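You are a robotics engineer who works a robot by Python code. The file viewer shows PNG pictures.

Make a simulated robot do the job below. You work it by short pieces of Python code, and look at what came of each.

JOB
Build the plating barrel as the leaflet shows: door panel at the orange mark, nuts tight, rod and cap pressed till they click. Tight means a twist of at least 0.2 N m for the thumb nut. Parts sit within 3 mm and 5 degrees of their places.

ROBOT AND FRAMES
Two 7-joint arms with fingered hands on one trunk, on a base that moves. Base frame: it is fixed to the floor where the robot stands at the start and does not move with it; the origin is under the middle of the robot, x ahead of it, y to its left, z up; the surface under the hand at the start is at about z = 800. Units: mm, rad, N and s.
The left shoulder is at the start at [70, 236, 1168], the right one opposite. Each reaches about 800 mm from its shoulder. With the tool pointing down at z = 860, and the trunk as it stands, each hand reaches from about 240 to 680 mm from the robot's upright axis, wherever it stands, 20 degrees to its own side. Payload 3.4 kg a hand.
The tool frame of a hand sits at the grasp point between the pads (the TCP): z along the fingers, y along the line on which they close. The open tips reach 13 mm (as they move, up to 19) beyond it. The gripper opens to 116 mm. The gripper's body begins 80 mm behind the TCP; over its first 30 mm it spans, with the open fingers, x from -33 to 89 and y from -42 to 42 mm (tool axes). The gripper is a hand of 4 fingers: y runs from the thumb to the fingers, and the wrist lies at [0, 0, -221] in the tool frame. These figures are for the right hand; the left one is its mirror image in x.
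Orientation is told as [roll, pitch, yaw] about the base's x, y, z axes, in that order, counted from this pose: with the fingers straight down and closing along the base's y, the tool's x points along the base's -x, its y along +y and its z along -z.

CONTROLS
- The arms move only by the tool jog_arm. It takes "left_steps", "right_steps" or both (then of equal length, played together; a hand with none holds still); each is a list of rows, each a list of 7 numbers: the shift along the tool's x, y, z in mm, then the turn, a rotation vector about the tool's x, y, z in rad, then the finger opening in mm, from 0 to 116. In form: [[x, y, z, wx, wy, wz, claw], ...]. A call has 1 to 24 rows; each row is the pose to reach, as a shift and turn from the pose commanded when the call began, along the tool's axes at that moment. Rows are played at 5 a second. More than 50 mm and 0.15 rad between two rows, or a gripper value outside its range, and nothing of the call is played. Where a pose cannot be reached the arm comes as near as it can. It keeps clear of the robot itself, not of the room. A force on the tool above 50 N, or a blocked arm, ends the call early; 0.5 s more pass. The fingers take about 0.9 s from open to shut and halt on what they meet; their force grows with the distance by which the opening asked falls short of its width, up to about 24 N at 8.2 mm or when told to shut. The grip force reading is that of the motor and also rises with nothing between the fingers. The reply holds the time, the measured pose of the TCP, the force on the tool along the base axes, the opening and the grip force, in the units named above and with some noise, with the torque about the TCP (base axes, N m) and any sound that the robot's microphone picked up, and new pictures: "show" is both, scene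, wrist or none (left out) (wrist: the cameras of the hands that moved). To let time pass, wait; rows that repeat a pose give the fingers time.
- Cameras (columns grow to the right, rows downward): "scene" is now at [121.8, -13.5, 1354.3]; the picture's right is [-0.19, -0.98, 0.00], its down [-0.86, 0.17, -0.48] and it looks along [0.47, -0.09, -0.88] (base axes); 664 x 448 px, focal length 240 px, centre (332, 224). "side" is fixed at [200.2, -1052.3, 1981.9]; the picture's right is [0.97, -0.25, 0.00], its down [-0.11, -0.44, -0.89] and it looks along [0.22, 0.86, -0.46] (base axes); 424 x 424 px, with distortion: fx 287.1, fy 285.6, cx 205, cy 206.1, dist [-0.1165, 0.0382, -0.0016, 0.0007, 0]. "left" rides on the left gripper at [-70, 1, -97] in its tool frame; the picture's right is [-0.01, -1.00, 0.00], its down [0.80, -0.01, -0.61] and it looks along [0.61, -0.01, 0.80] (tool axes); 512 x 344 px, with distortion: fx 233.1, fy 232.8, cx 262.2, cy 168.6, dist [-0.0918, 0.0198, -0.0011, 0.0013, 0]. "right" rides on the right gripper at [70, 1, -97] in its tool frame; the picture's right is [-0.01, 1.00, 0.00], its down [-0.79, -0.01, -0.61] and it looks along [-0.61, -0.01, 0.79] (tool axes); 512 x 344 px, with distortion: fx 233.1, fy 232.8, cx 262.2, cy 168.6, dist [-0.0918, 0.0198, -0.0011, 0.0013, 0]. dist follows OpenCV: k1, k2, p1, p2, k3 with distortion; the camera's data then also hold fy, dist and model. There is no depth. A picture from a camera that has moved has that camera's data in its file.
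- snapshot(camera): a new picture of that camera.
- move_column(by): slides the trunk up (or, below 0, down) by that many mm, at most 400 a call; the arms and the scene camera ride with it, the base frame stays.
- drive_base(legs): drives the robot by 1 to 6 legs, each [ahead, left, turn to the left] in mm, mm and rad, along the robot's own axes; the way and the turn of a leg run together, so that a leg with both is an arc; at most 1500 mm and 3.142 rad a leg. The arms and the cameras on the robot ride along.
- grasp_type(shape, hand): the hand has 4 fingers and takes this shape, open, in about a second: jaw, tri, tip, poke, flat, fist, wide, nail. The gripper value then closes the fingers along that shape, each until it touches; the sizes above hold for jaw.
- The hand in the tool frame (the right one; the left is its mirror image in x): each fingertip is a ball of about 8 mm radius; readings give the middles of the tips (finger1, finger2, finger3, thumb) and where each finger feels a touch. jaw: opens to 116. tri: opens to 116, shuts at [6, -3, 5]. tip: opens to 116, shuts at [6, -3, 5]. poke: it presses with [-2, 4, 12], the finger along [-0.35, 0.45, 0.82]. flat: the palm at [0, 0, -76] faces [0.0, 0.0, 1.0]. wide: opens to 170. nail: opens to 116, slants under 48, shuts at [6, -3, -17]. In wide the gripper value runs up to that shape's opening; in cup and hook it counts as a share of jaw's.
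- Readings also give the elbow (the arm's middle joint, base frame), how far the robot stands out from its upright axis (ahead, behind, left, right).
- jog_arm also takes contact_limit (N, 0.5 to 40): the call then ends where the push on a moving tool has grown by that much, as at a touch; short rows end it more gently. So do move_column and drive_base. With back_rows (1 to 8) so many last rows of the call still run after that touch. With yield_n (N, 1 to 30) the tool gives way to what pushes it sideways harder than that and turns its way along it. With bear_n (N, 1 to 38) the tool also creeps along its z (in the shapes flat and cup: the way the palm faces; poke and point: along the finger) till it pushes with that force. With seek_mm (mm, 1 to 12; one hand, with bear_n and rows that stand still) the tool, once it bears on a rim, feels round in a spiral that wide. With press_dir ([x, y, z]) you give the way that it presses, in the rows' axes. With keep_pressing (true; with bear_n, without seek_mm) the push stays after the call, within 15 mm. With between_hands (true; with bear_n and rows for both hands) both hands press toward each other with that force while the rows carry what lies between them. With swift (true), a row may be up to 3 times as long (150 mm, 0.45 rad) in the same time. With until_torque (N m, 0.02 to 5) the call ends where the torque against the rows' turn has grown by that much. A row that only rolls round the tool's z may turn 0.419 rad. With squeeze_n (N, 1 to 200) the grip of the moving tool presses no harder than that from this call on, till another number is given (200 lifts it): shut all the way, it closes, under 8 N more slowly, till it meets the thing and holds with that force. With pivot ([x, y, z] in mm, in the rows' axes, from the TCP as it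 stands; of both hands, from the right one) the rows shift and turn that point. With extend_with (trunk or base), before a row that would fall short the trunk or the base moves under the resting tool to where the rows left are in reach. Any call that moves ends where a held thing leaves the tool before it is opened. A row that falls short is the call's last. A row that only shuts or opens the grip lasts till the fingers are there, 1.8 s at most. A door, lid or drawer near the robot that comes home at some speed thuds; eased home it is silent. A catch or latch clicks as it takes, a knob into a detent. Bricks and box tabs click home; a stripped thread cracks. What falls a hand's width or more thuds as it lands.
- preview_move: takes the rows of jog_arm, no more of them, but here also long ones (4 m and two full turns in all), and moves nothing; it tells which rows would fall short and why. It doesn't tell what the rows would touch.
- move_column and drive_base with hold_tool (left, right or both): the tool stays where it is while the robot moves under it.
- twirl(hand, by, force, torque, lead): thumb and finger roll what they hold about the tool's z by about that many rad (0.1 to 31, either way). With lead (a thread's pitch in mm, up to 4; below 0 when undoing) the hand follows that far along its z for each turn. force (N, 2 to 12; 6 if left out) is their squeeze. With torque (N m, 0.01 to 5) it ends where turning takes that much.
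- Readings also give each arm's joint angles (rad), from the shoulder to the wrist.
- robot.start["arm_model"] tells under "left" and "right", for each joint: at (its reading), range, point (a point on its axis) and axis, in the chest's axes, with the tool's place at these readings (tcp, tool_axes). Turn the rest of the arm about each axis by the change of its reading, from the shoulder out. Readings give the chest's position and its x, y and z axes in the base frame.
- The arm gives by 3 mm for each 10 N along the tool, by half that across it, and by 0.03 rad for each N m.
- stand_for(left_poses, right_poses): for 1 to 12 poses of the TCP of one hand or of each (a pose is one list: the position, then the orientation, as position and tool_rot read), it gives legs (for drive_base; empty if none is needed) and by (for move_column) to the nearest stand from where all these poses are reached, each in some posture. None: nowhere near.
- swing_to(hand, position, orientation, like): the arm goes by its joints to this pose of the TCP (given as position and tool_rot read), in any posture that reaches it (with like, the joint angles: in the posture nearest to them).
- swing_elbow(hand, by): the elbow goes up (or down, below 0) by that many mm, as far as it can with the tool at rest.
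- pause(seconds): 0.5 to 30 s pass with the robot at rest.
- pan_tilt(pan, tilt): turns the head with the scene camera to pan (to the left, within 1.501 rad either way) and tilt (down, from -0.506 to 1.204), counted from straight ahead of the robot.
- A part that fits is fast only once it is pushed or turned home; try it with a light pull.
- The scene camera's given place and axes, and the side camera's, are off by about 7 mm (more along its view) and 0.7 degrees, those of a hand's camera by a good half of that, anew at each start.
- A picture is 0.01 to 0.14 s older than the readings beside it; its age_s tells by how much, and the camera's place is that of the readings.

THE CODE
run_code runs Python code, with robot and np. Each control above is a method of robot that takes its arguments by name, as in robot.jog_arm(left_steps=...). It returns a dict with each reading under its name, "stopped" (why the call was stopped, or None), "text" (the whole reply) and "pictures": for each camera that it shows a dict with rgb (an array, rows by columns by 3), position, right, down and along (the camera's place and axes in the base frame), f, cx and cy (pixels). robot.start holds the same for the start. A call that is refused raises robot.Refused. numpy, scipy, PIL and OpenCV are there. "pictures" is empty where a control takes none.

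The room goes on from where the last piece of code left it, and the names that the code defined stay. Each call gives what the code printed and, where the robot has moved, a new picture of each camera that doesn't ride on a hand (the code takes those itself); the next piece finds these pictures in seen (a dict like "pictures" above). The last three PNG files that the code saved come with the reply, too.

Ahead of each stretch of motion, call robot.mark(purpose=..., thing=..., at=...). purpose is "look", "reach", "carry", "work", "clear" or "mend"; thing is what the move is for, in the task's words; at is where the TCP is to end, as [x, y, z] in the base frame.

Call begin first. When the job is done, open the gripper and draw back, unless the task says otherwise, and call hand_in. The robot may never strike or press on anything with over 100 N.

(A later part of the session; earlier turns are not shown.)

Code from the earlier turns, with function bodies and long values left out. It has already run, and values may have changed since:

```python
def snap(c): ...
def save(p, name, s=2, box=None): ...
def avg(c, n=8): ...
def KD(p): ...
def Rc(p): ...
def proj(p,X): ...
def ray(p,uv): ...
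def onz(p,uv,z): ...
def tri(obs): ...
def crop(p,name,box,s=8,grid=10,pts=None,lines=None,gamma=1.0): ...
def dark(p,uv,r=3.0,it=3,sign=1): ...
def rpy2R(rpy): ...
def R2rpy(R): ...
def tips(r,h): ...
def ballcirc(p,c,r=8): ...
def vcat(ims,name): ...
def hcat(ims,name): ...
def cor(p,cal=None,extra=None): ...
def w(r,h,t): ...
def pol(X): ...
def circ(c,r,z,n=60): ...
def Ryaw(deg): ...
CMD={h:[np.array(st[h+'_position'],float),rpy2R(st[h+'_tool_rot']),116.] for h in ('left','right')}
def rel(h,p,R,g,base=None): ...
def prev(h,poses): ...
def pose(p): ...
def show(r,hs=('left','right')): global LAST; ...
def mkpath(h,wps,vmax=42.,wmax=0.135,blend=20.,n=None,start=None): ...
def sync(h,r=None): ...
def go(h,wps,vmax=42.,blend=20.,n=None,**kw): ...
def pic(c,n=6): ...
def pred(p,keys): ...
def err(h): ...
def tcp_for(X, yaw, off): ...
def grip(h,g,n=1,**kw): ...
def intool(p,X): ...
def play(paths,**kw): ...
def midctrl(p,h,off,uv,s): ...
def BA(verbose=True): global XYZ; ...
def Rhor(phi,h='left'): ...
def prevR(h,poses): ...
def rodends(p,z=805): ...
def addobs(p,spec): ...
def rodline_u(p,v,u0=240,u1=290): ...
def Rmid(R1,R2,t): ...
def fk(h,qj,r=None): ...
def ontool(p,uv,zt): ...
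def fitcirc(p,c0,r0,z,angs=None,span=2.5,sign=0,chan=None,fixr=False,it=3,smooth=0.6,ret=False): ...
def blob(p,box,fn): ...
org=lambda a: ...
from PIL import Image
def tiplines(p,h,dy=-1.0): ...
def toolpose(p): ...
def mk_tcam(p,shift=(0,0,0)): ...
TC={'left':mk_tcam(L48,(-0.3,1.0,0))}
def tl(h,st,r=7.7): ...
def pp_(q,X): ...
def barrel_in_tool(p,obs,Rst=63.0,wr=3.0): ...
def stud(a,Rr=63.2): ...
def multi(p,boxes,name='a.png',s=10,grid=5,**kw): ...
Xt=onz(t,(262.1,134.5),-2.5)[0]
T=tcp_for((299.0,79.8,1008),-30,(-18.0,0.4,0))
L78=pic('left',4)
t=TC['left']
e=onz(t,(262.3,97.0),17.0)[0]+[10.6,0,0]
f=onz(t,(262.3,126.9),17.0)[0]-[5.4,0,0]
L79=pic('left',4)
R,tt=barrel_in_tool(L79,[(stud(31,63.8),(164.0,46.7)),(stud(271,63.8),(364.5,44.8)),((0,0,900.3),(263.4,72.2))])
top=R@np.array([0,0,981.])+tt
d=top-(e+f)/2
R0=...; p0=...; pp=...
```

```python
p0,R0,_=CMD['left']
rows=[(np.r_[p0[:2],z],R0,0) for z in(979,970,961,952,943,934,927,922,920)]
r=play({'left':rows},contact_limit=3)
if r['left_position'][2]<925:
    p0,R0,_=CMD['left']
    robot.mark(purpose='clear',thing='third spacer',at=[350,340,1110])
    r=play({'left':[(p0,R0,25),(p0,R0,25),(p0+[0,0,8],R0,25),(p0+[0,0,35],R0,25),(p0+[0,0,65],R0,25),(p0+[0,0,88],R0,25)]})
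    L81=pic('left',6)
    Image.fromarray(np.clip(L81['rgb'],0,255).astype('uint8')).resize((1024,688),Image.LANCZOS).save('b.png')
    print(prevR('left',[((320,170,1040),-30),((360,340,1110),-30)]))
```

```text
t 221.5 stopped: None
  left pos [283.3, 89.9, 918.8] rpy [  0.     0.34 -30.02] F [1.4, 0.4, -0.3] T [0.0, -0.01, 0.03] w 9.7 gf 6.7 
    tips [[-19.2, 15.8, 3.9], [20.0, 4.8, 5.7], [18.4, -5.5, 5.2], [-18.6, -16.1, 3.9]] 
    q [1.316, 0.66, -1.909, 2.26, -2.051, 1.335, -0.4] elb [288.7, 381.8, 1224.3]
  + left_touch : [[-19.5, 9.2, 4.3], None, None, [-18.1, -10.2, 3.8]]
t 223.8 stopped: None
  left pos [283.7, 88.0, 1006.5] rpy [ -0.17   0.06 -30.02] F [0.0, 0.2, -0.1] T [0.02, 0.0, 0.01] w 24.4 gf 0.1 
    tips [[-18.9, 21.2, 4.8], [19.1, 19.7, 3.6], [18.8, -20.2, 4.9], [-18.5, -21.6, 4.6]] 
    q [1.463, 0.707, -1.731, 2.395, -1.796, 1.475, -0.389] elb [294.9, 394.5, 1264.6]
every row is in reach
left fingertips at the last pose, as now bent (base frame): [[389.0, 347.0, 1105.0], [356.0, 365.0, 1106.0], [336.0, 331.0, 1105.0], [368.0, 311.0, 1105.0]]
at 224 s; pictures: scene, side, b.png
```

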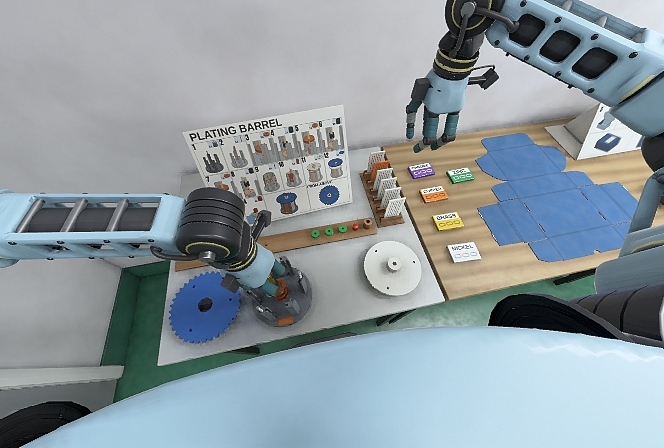

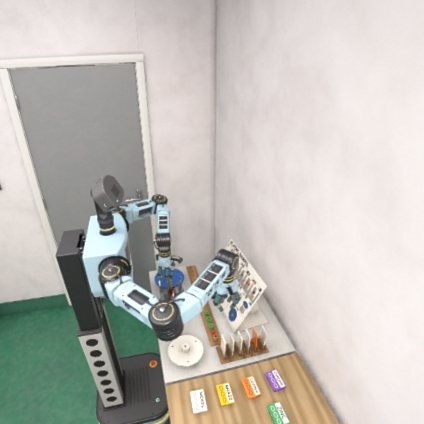

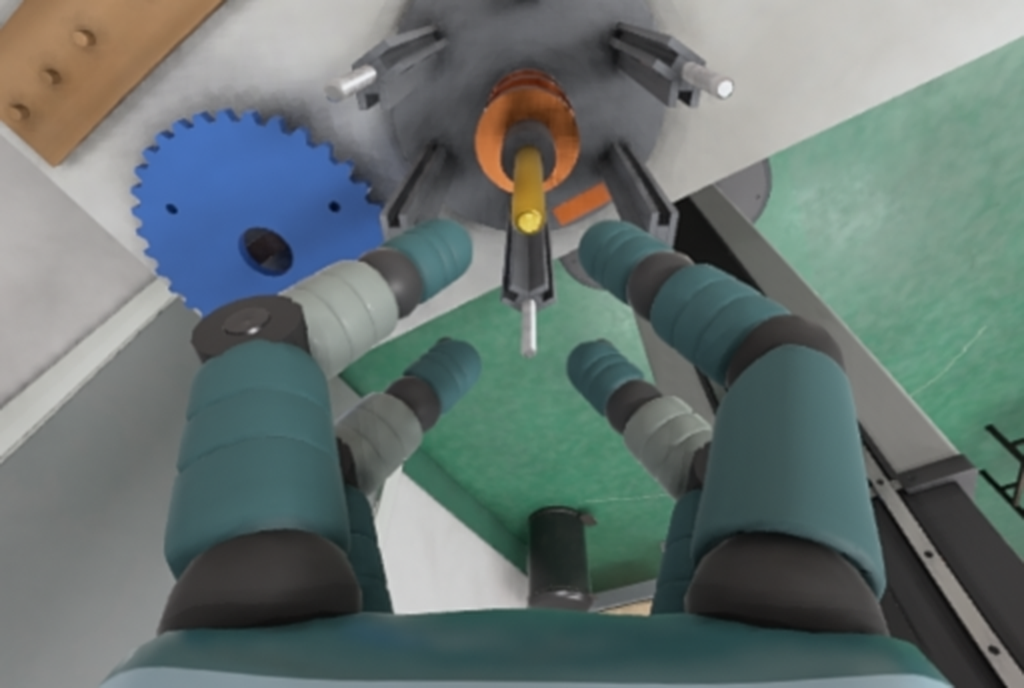

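```python
r=go('left',[((310,150,1030),-30,25),((360,340,1110),-30,25)],vmax=44,blend=30)
R20=pic('right',6)
Image.fromarray(np.clip(R20['rgb'],0,255).astype('uint8')).resize((1024,688),Image.LANCZOS).save('b.png')
S20=pic('scene',6)
crop(S20,'a.png',(150,130,420,340),s=5,grid=20)
print(R20['st']['right_position'],CMD['right'][0],toolpose(R20)[0])
```

```text
t 226.6 stopped: None
  left pos [361.7, 335.6, 1109.9] rpy [ -0.11   0.29 -30.08] F [1.0, 0.2, 0.5] T [0.01, 0.0, 0.0] w 24.4 gf 0.0 
    tips [[-18.9, 21.2, 4.8], [19.1, 19.7, 3.6], [18.8, -20.2, 4.9], [-18.5, -21.6, 4.6]] 
    q [1.635, 1.524, -1.499, 2.218, -1.485, 1.681, -1.395] elb [110.6, 508.8, 1298.5]
  cmd [ 360.  340. 1110.] [  0.   0. -30.] err [ 1.7 -4.4 -0.1] [ 0.04  0.31 -0.08]
[473.1, -284.3, 1129.5] [ 472.6 -284.  1130. ] [ 472.67 -284.38 1129.15]
at 227 s; pictures: scene, side, b.png, a.png
```

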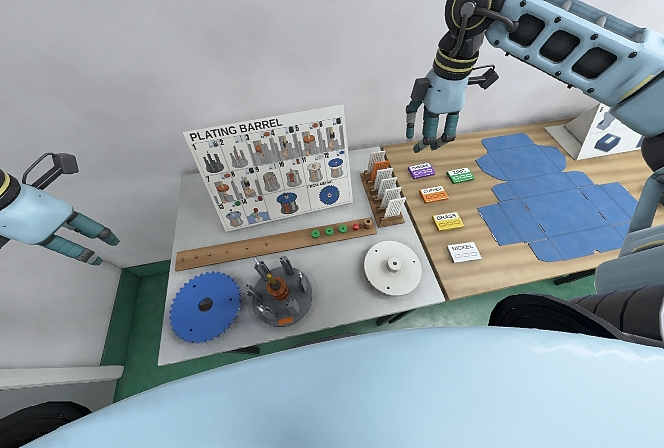

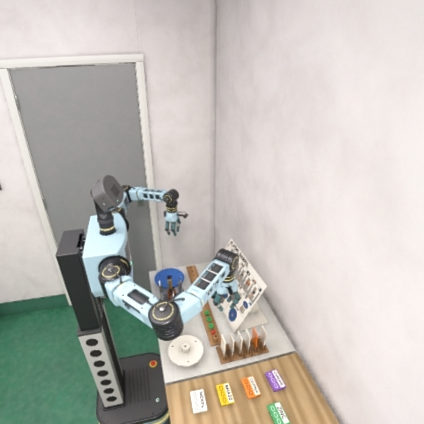

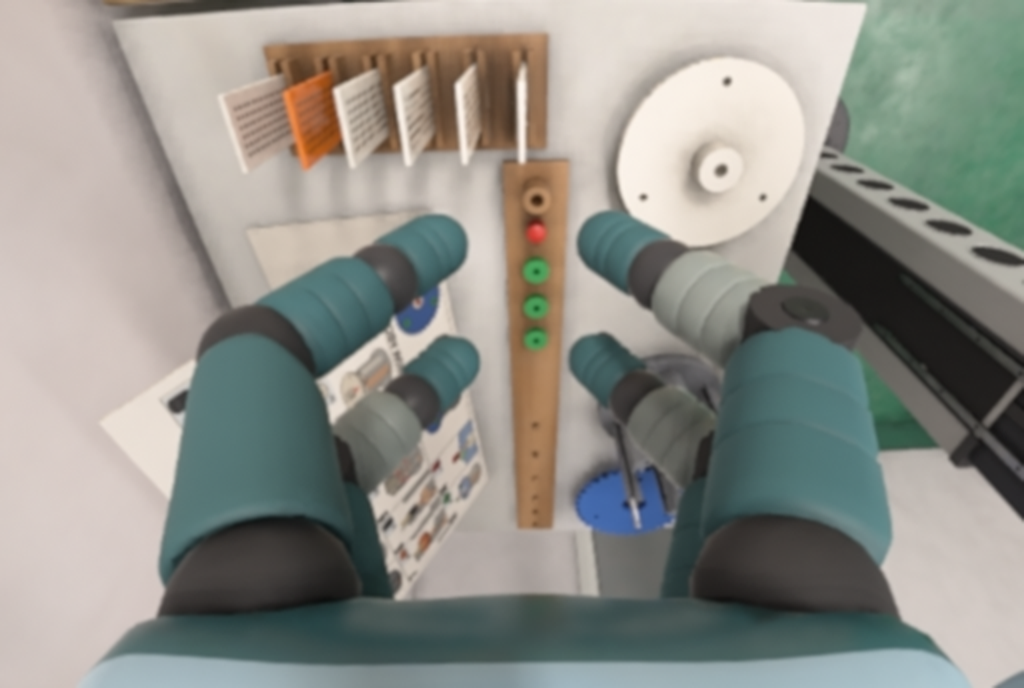

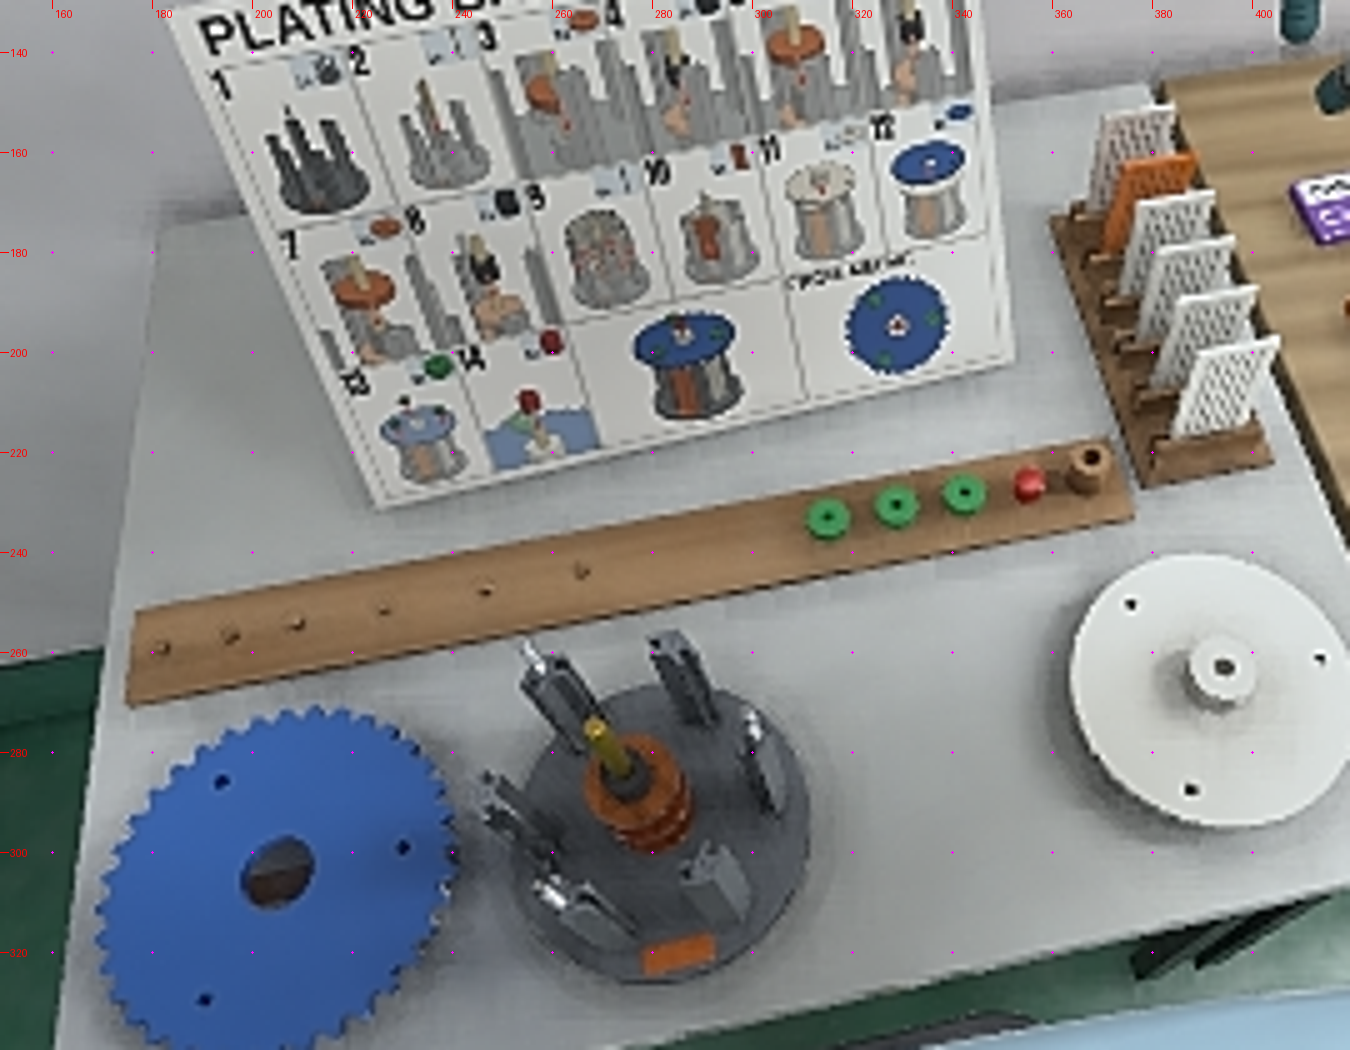

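```python
TC['right']=mk_tcam(R20)
print({k:np.round(TC['right'][k],3) for k in('position','right','down','along')})
print(R20['st']['right_fingertips'])
nom=[[19,21.2,4.9],[-19,21.2,4.9],[-19,-21.2,4.9],[19,-21.2,4.9]]
crop(R20,'a.png',(90,90,440,290),s=4,grid=10,gamma=0.8,lines=[ballcirc(TC['right'],np.array(t),7.7) for t in nom])
def slot(a,z,c=(299,80.2),ap=54.6): return np.array([c[0]+ap*np.cos(np.radians(a)),c[1]+ap*np.sin(np.radians(a)),z])
for dx,dz in((0,0),(-35,0),(-35,60),(-35,120),(0,120)):
    s=np.array([dx,0,dz]); out=[]
    for x in(586,618.4,661.5):
        o=str(prevR('right',[(np.array([x,-284,1030])+s,90),(np.array([x,-284,912])+s,90)])); out.append(o.split('\n')[0][:70])
    print(dx,dz,out)
```

```text
{'position': array([ 67.93,   1.49, -98.43]), 'right': array([-0.01,  1.  , -0.01]), 'down': array([-0.8 , -0.01, -0.6 ]), 'along': array([-0.61,  0.  ,  0.8 ])}
[[19.4, 20.3, 5.5], [-19.2, 20.5, 5.7], [-19.1, -20.2, 4.3], [19.1, -21.1, 3.8]]
0 0 ['every row is in reach', 'every row is in reach', 'right hand would fall short: row 1, 2 (row 1: the arm is stretched; sh']
-35 0 ['every row is in reach', 'every row is in reach', 'every row is in reach']
-35 60 ['every row is in reach', 'every row is in reach', 'every row is in reach']
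-35 120 ['every row is in reach', 'every row is in reach', 'every row is in reach']
0 120 ['every row is in reach', 'every row is in reach', 'right hand would fall short: row 1, 2 (row 1: the arm is stretched; sh']
at 227 s; pictures: scene, side, a.png
```

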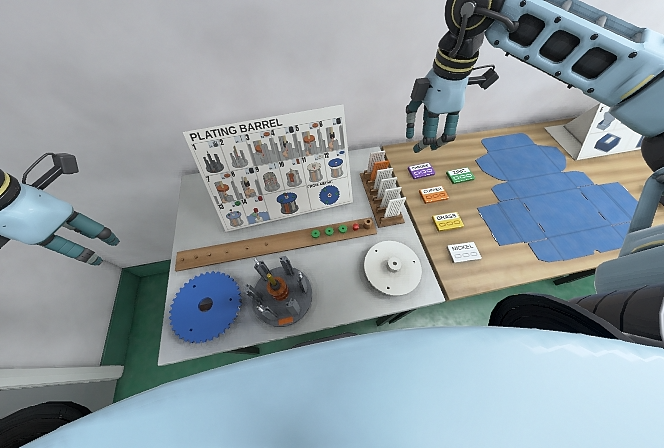

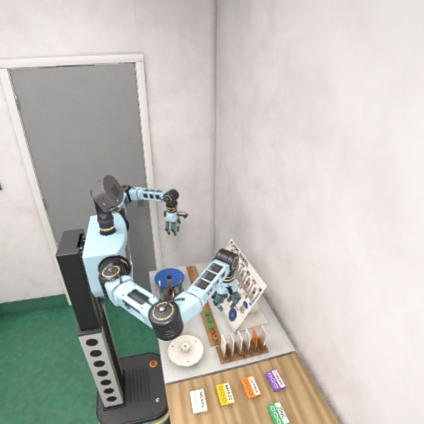

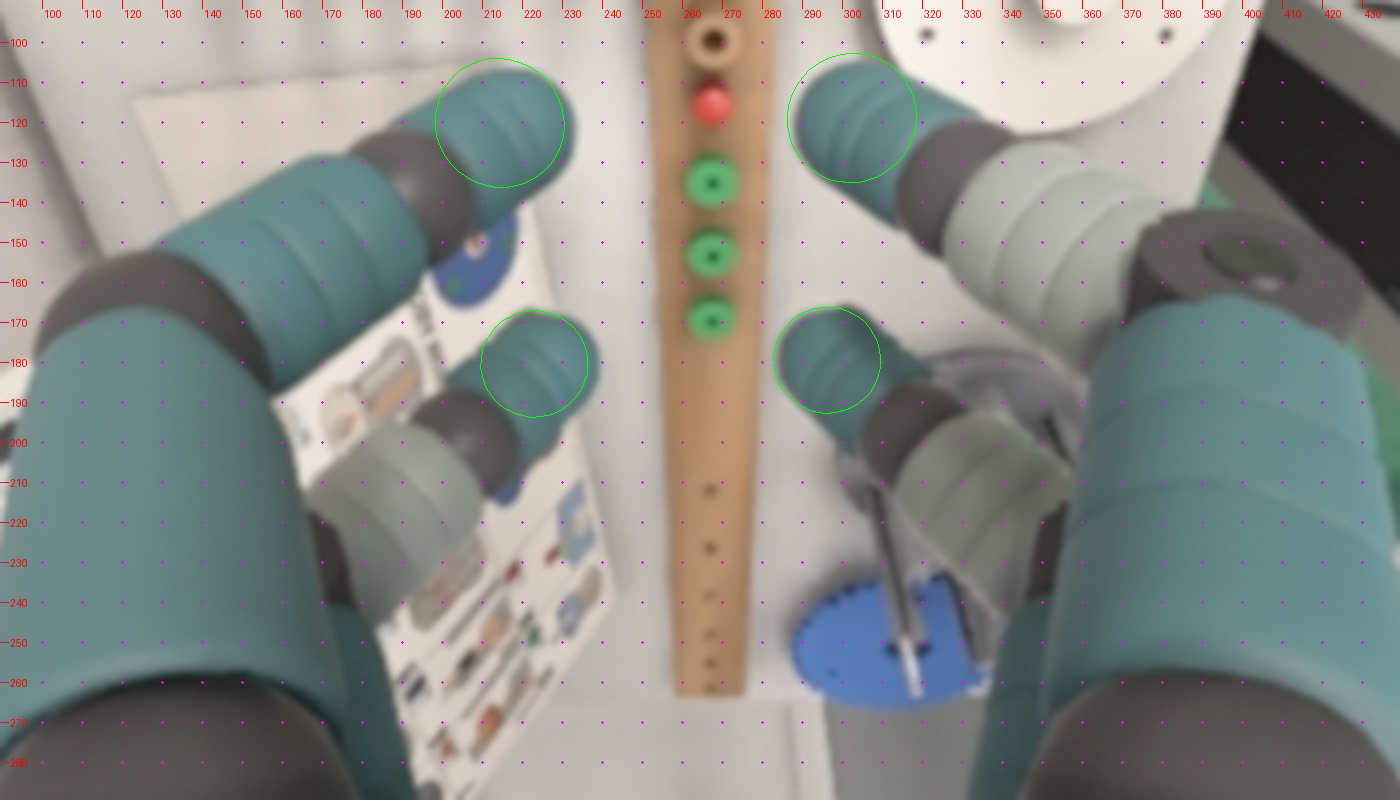

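```python
TC['right']=mk_tcam(R20,(1.3,-1.1,0.8))
t=TC['right']
def onx(t,uv,x):
    d=np.ravel(ray(t,uv)); c=np.array(t['position']); return c+d*(x-c[0])/d[0]
for uv in[(216.5,122),(192,137),(128,180),(329,135),(400,172)]: print(uv,onx(t,uv,19).round(1))
YAW={0:90,60:150,120:30,180:90,240:150,300:30}
for dx,dz in((0,0),(-35,0),(-35,60),(-35,120)):
    s=np.array([dx,0,dz]); print('shift',dx,dz)
    for a in(120,60,240,300,0,180):
        o=str(prevR('right',[(np.array([473,-284,1060])+s,90),(slot(a,1075)+s,YAW[a]),(slot(a,1030)+s,YAW[a]),(slot(a,940)+s,YAW[a])]))
        print('  ',a,o.split('\n')[0][:200])
```

```text
(216.5, 122) [ 19.  -21.7   6.6]
(192, 137) [ 19.  -30.4  -7.9]
(128, 180) [ 19.  -46.3 -37.2]
(329, 135) [19.  30.1 -7.8]
(400, 172) [ 19.   49.4 -34.7]
shift 0 0
   120 every row is in reach
   60 every row is in reach
   240 every row is in reach
   300 every row is in reach
   0 every row is in reach
   180 every row is in reach
shift -35 0
   120 every row is in reach
   60 every row is in reach
   240 every row is in reach
   300 every row is in reach
   0 every row is in reach
   180 every row is in reach
shift -35 60
   120 every row is in reach
   60 every row is in reach
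   240 every row is in reach
   300 every row is in reach
   0 every row is in reach
   180 every row is in reach
shift -35 120
   120 every row is in reach
   60 every row is in reach
   240 every row is in reach
   300 every row is in reach
   0 every row is in reach
   180 every row is in reach
at 227 s; pictures: scene, side
```

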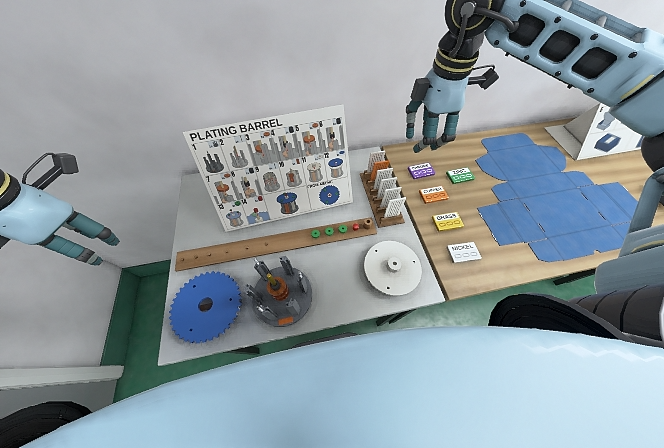

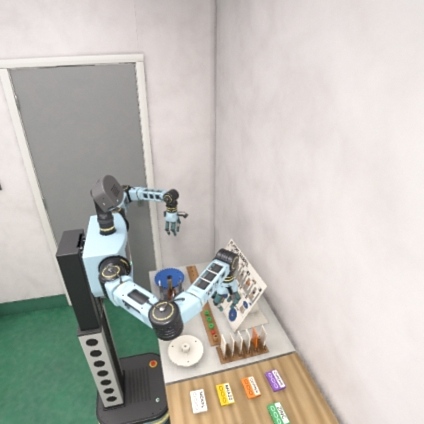

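```python
robot.mark(purpose='reach',thing='first white panel',at=[473,-284,912])
r=go('right',[((472.7,-284.3,945),90,16)],vmax=40)
R21=pic('right',6)
crop(R21,'a.png',(150,20,330,200),s=6,grid=10,gamma=1.3)
q=cor(R21)
print(XYZ['p1a'],XYZ['p1b'],[np.round(proj(q,XYZ[k]),1) for k in('p1a','p1b','p2a','p2b')])
```

```text
t 228.5 stopped: None
  right pos [473.0, -283.7, 944.6] rpy [ 0.17  0.   90.01] F [0.2, -0.3, -0.1] T [0.03, 0.01, -0.02] w 16.1 gf 0.0 
    tips [[18.8, 16.2, 5.0], [-18.7, 16.5, 5.5], [-18.9, -15.8, 3.8], [19.5, -16.7, 5.6]] 
    q [1.307, 1.021, -1.621, 1.707, -1.749, 1.318, 0.714] elb [231.3, -456.1, 1248.0]
  + right joints allow a turn about the tool's z of : [2.269, -3.665]
  cmd [ 472.7 -284.3  945. ] [ 0.  0. 90.] err [ 0.3  0.6 -0.4] [-0.    0.17  0.01]
[ 472.73 -259.28  915.73] [ 472.58 -308.63  915.81] [array([[262.1, 162.4]]), array([[261.3,  89.6]]), array([[206.4, 162.9]]), array([[192.7,  90.2]])]
at 228 s; pictures: scene, side, a.png
```

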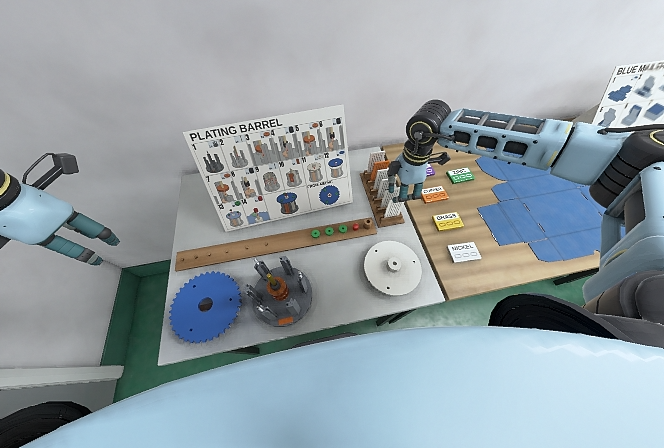

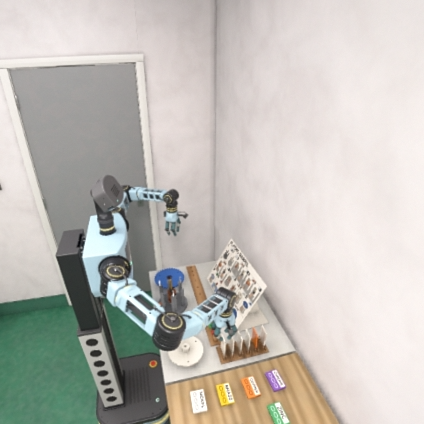

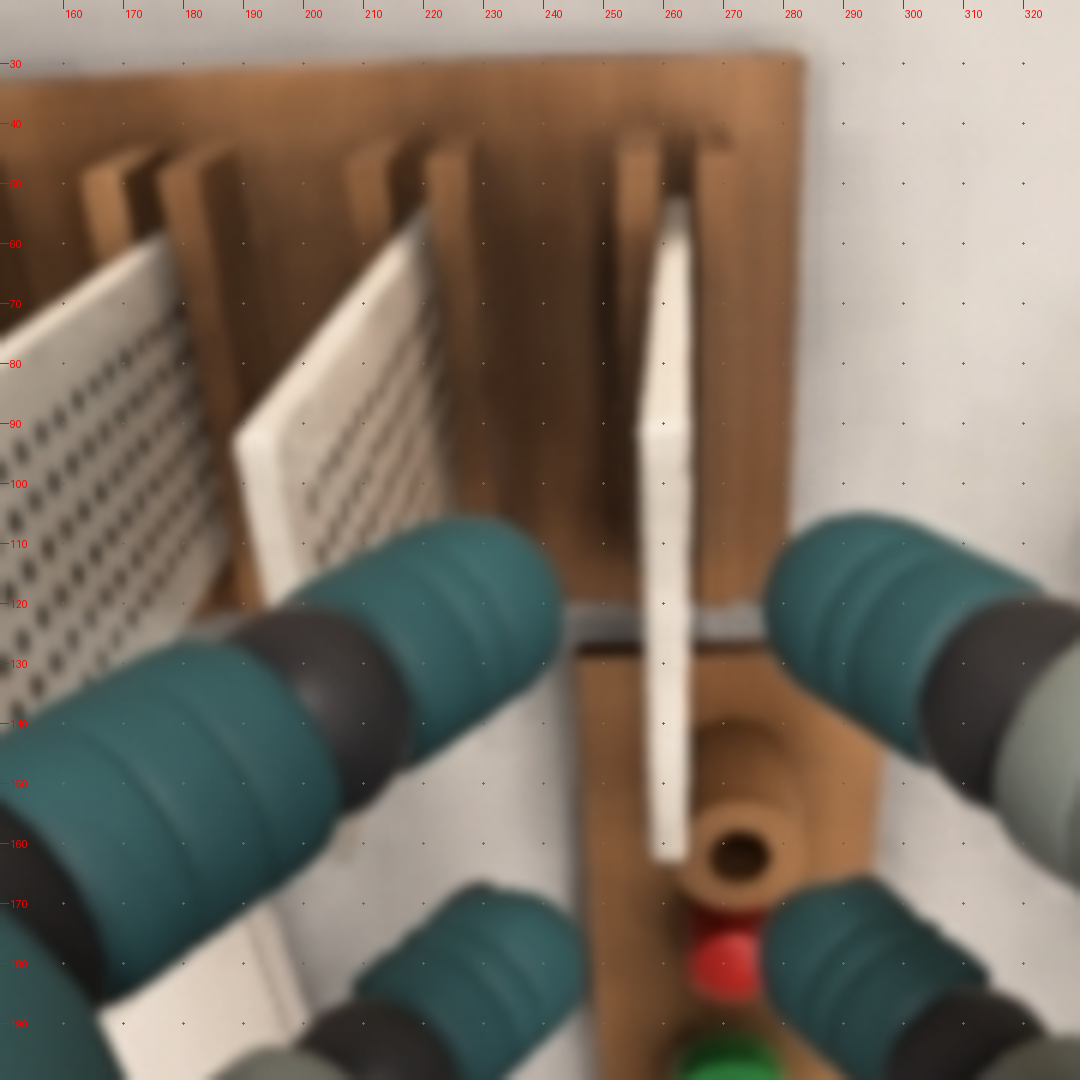

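```python
t=TC['right']
for z in(28.8,):
    print(onz(t,(260.3,90.5),z).round(2),onz(t,(261.0,162.8),z).round(2),onz(t,(262.3,52.5),z+110).round(2),onz(t,(262.3,52.5),z+108).round(2))
    print(onz(t,(255.9,91.5),z).round(2),onz(t,(264.7,91.5),z).round(2))
print(proj(t,np.array([19,0,5.])),proj(t,np.array([-19,0,5.])),proj(t,np.array([24.7,0,106.])))
print(toolpose(R21)[0],np.degrees(R2rpy(toolpose(R21)[1])))
q=cor(R21); print(onz(q,(262.3,52.5),806),onz(q,(260.3,90.5),915.8),onz(q,(261,162.8),915.8))
```

```text
[[26.78 -0.05 28.8 ]] [[-22.08  -0.3   28.8 ]] [[ 26.34   1.94 138.8 ]] [[ 26.71   1.93 136.8 ]]
[[26.26 -2.47 28.8 ]] [[26.19  2.35 28.8 ]]
[[260.7  122.69]] [[261.62 182.5 ]] [[260.29  62.27]]
[ 473.87 -283.    944.27] [ 0.22  0.35 90.14]
[[ 470.83 -308.01  806.  ]] [[ 473.14 -308.15  915.8 ]] [[ 473.45 -259.    915.8 ]]
at 228 s; pictures: none, as the robot has not moved
```

```python
p0,R0,_=CMD['right']
pp=p0+R0@np.array([1.5,1.2,0])
r=play({'right':[(np.r_[pp[:2],z],R0,g) for z,g in((936,15),(925,14),(916,13),(912,13))]+[(np.r_[pp[:2],912],R0,0)]*2},squeeze_n=16)
R22=pic('right',6)
crop(R22,'a.png',(150,20,330,200),s=6,grid=10,gamma=1.3)
```

```text
t 231.6 stopped: None
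  right pos [471.3, -286.3, 912.0] rpy [ 0.06  0.   90.13] F [-0.5, -1.1, -0.1] T [-0.02, 0.03, 0.05] w 0.1 gf 15.5 
    tips [[18.0, 8.8, 3.3], [-18.5, 7.2, 4.5], [-19.4, -7.5, 2.9], [18.6, -5.6, 4.2]] 
    q [1.288, 0.997, -1.686, 1.662, -1.763, 1.236, 0.705] elb [235.0, -450.9, 1243.6]
  + left_mean force : [-0.03, -0.02, -0.22]
  + right_mean force : [-0.44, 0.33, 0.17]
  + right_touch : [[18.9, 3.3, 4.1], [-18.0, 1.8, 4.1], [-18.5, -1.6, 2.4], [18.3, -0.8, 3.8]]
  + right joints allow a turn about the tool's z of : [2.269, -3.665]
at 232 s; pictures: scene, side, a.png
```

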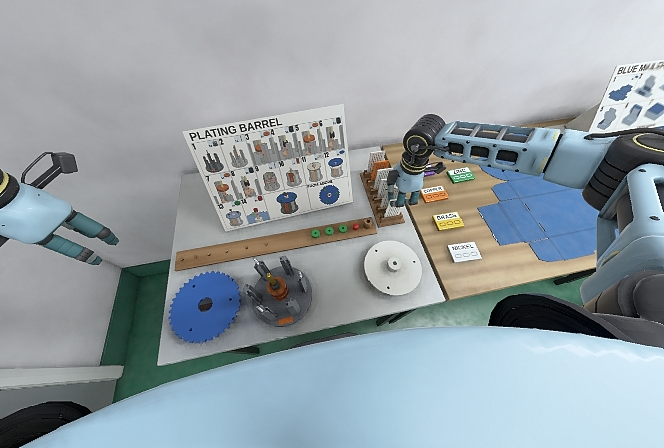

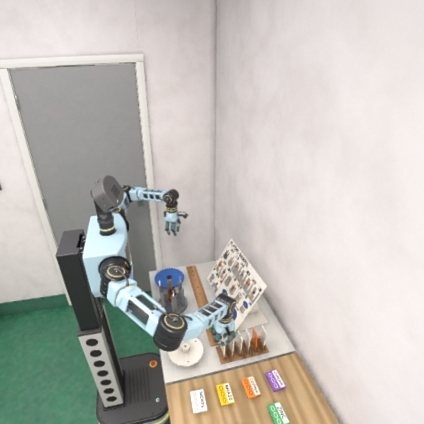

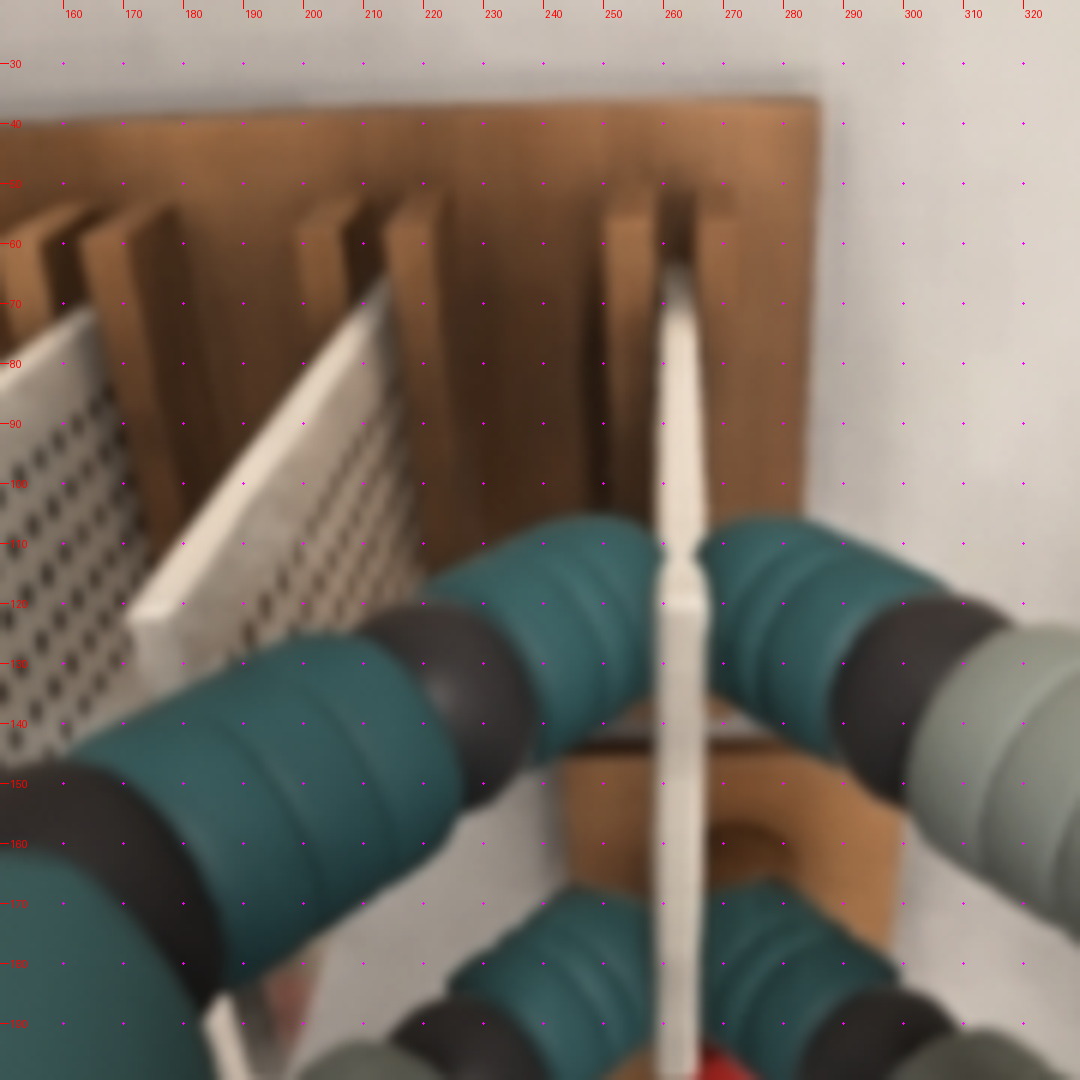

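```python
S0=slot(1,1073)
robot.mark(purpose='carry',thing='first white panel',at=[round(S0[0]),round(S0[1]),942])
p0,R0,_=CMD['right']
r=play({'right':[(p0+[0,0,dz],R0,0) for dz in(4,12,24)]+mkpath('right',[((p0[0]-3,p0[1]+3,975),90,0),((410,-60,1080),90.5,0),((S0[0]+6,S0[1]-25,1080),91,0),(S0,91,0)],vmax=36,blend=40,start=(p0+[0,0,24],R0,0))})
R23=pic('right',6)
crop(R23,'a.png',(170,10,350,190),s=6,grid=10,gamma=1.0)
```

```text
t 236.1 stopped: None
  right pos [355.0, 81.6, 1071.6] rpy [-0.06 -0.06 90.93] F [-0.1, -0.1, -0.9] T [0.01, -0.01, 0.04] w 0.1 gf 16.4 
    tips [[18.0, 8.8, 3.3], [-18.5, 7.2, 4.5], [-19.4, -7.5, 2.9], [18.6, -5.6, 4.2]] 
    q [1.564, 0.063, -1.545, 1.707, -1.576, 1.595, 1.628] elb [342.9, -225.0, 1290.4]
  + right_touch : [[19.5, 3.0, 4.5], [-17.4, 1.9, 4.3], [-19.0, -1.7, 3.5], [18.2, -1.4, 4.2]]
  + right joints allow a turn about the tool's z of : [1.396, -4.538]
at 236 s; pictures: scene, side, a.png
```

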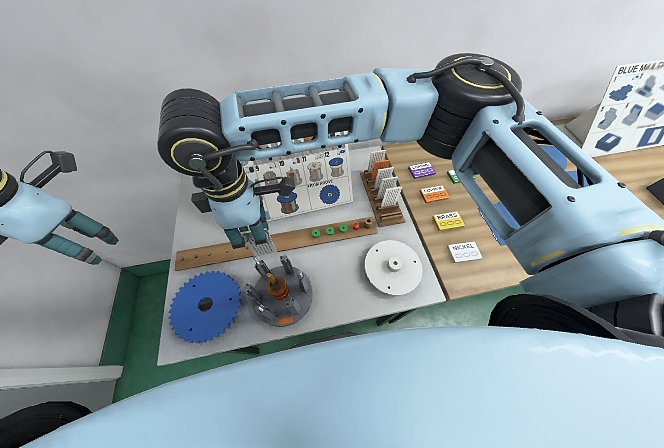

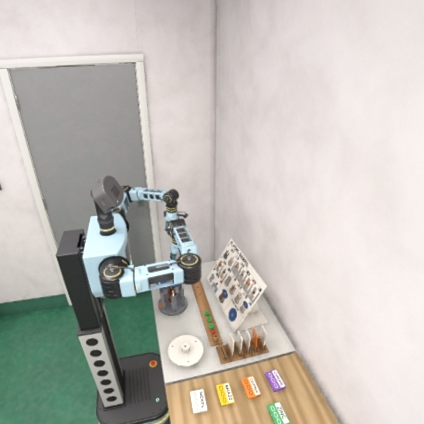

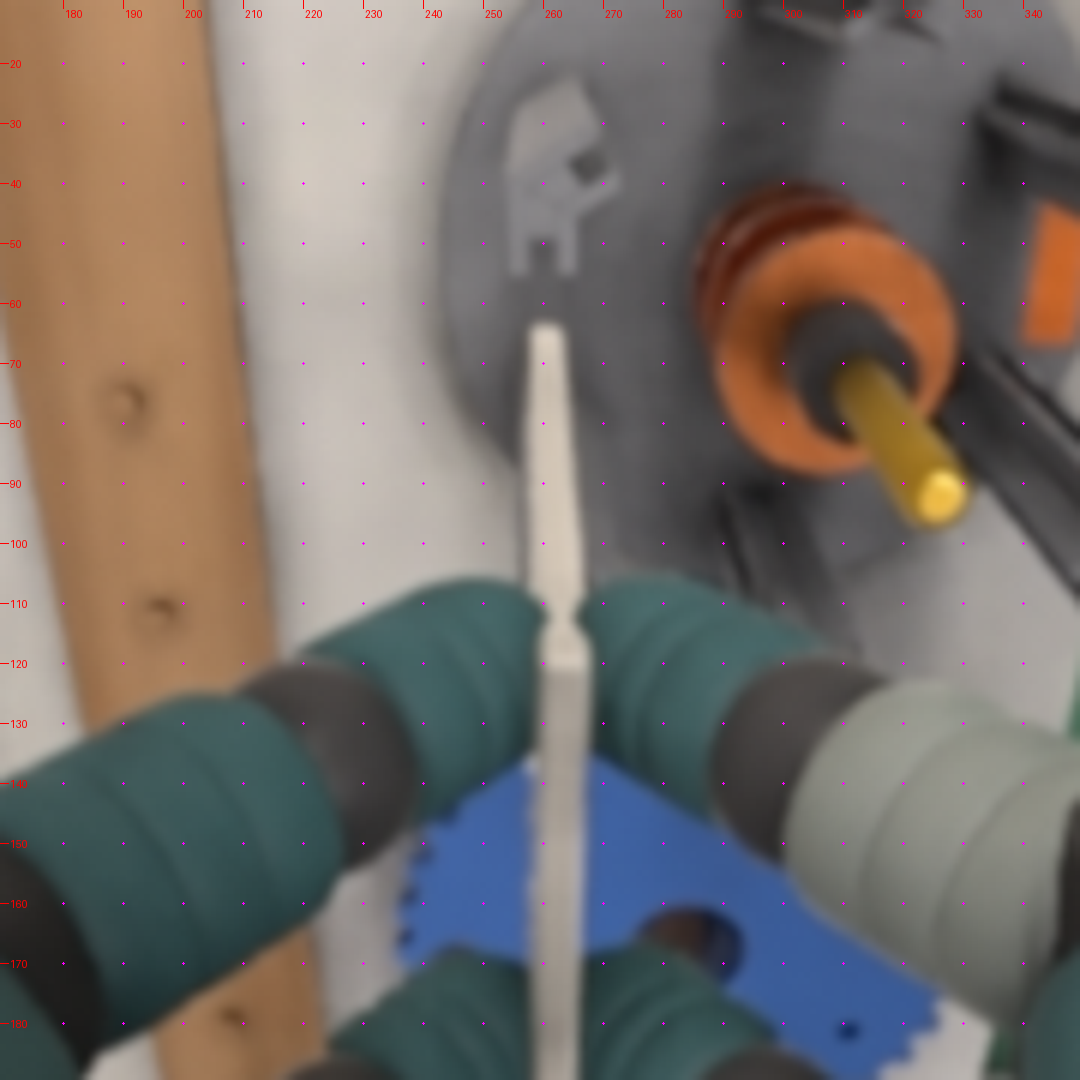

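```python
Image.fromarray(np.clip(R23['rgb'],0,255).astype('uint8')).resize((1024,688),Image.LANCZOS).save('b.png')
multi(R23,[(245,25,280,75),(245,105,280,135),(245,180,280,215),(310,75,345,105)],s=12)
S21=pic('scene',8)
crop(S21,'c.png',(225,215,325,335),s=9,grid=10)
```

```text
at 236 s; pictures: b.png, a.png, c.png
```

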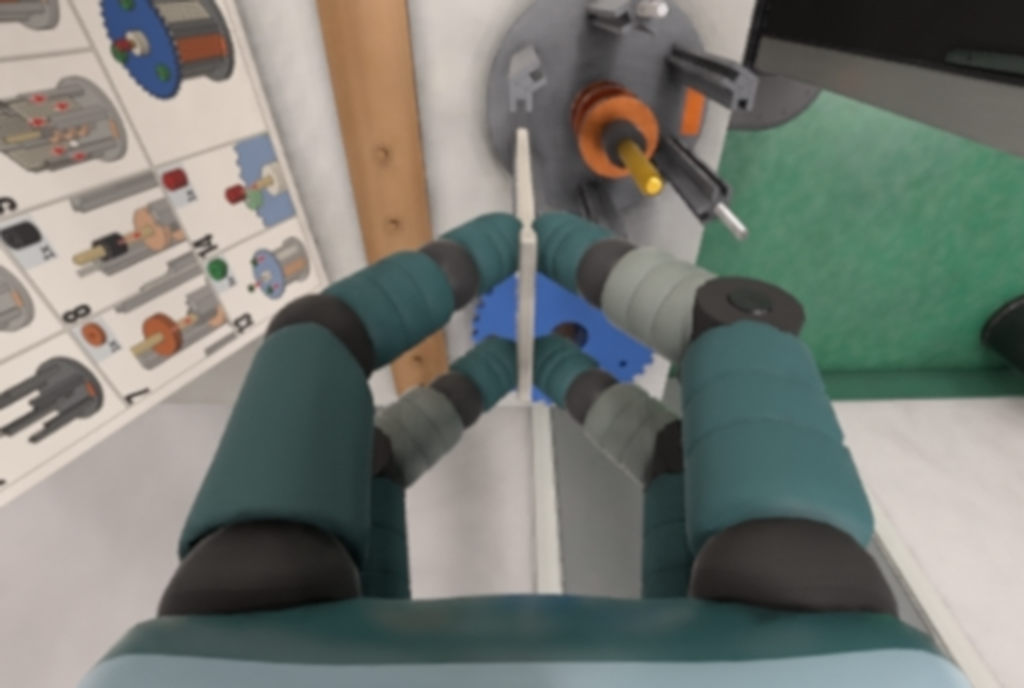

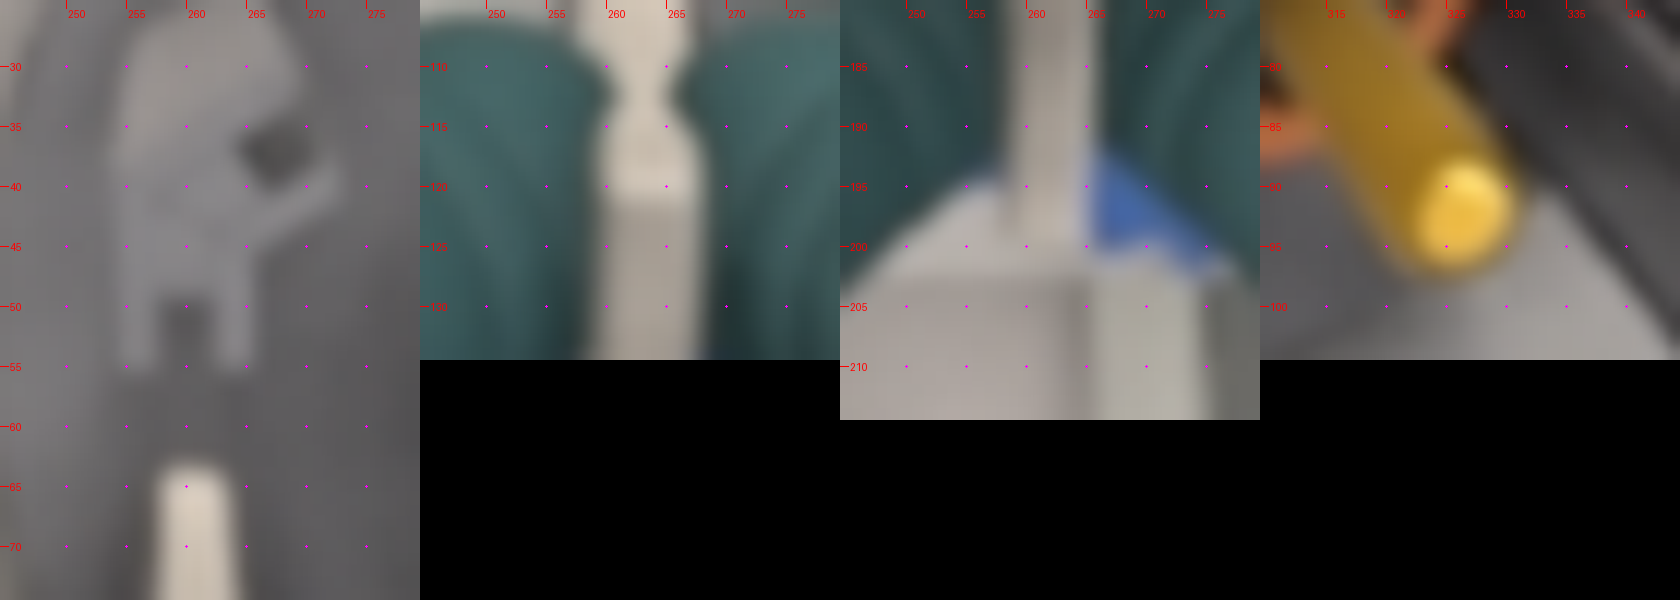

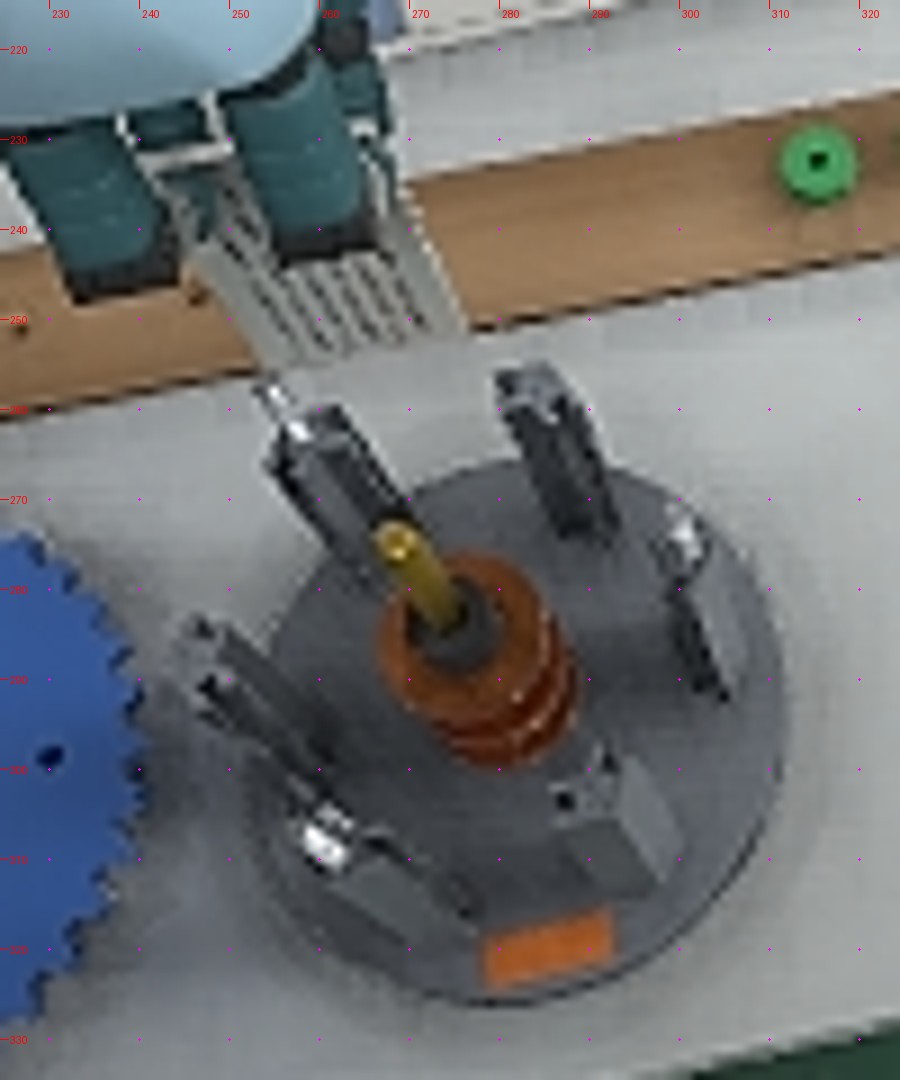

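```python
AP=54.6
def gpt(a,s,al,dn=0.0,z=925.5):
    n=np.array([np.cos(np.radians(a)),np.sin(np.radians(a))]); ta=np.array([-n[1],n[0]])
    return np.r_[(AP+dn)*n+s*al*ta,z]
def post_outline(b,z=925.5):
    a1,a2=b-30,b+30; tn=np.tan(np.radians(30))
    pts=[gpt(a1,1,(AP+5.2)*tn,5.2,z),gpt(a1,1,19.9,5.2,z),gpt(a1,1,19.9,2.4,z),gpt(a1,1,25.35,2.4,z),gpt(a1,1,25.35,-2.4,z),gpt(a1,1,19.9,-2.4,z),gpt(a1,1,19.9,-5.3,z),gpt(a1,1,(AP-5.3)*tn,-5.3,z),
         gpt(a2,-1,19.9,-5.3,z),gpt(a2,-1,19.9,-2.4,z),gpt(a2,-1,25.35,-2.4,z),gpt(a2,-1,25.35,2.4,z),gpt(a2,-1,19.9,2.4,z),gpt(a2,-1,19.9,5.2,z)]
    return np.array(pts+[pts[0]])
def barrel_lines(h,R,t):
    L=[proj(TC[h],post_outline(b)@R.T+t) for b in range(30,360,60)]
    for b in(30,150,270): s=stud(b,63.8); L.append(proj(TC[h],circ(s[:2],2.3,959.5)@R.T+t))
    L.append(proj(TC[h],circ((0,0),4,981)@R.T+t)); L.append(proj(TC[h],circ((0,0),22,900.3)@R.T+t)); L.append(proj(TC[h],circ((0,0),80,815.5)@R.T+t))
    return L
obs=[(gpt(0,-1,25.35),(259.9,49.0)),(gpt(0,-1,19.9),(259.9,55.7)),((0,0,981),(326.6,92.3)),(stud(150,63.8),(371.3,117.3))]
R,tt=barrel_in_tool(R23,obs)
crop(R23,'a.png',(235,0,395,130),s=8,grid=10,lines=barrel_lines('right',R,tt))
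```

```text
res [-0.1  0.3  0.1 -1.2 -0.4  1.3  0.6 -0.5  1.  -0.3  0.4  0.7] x [ 2.86 -1.66  1.01] [ 0.46 -0.16  1.29]
at 236 s; pictures: a.png
```

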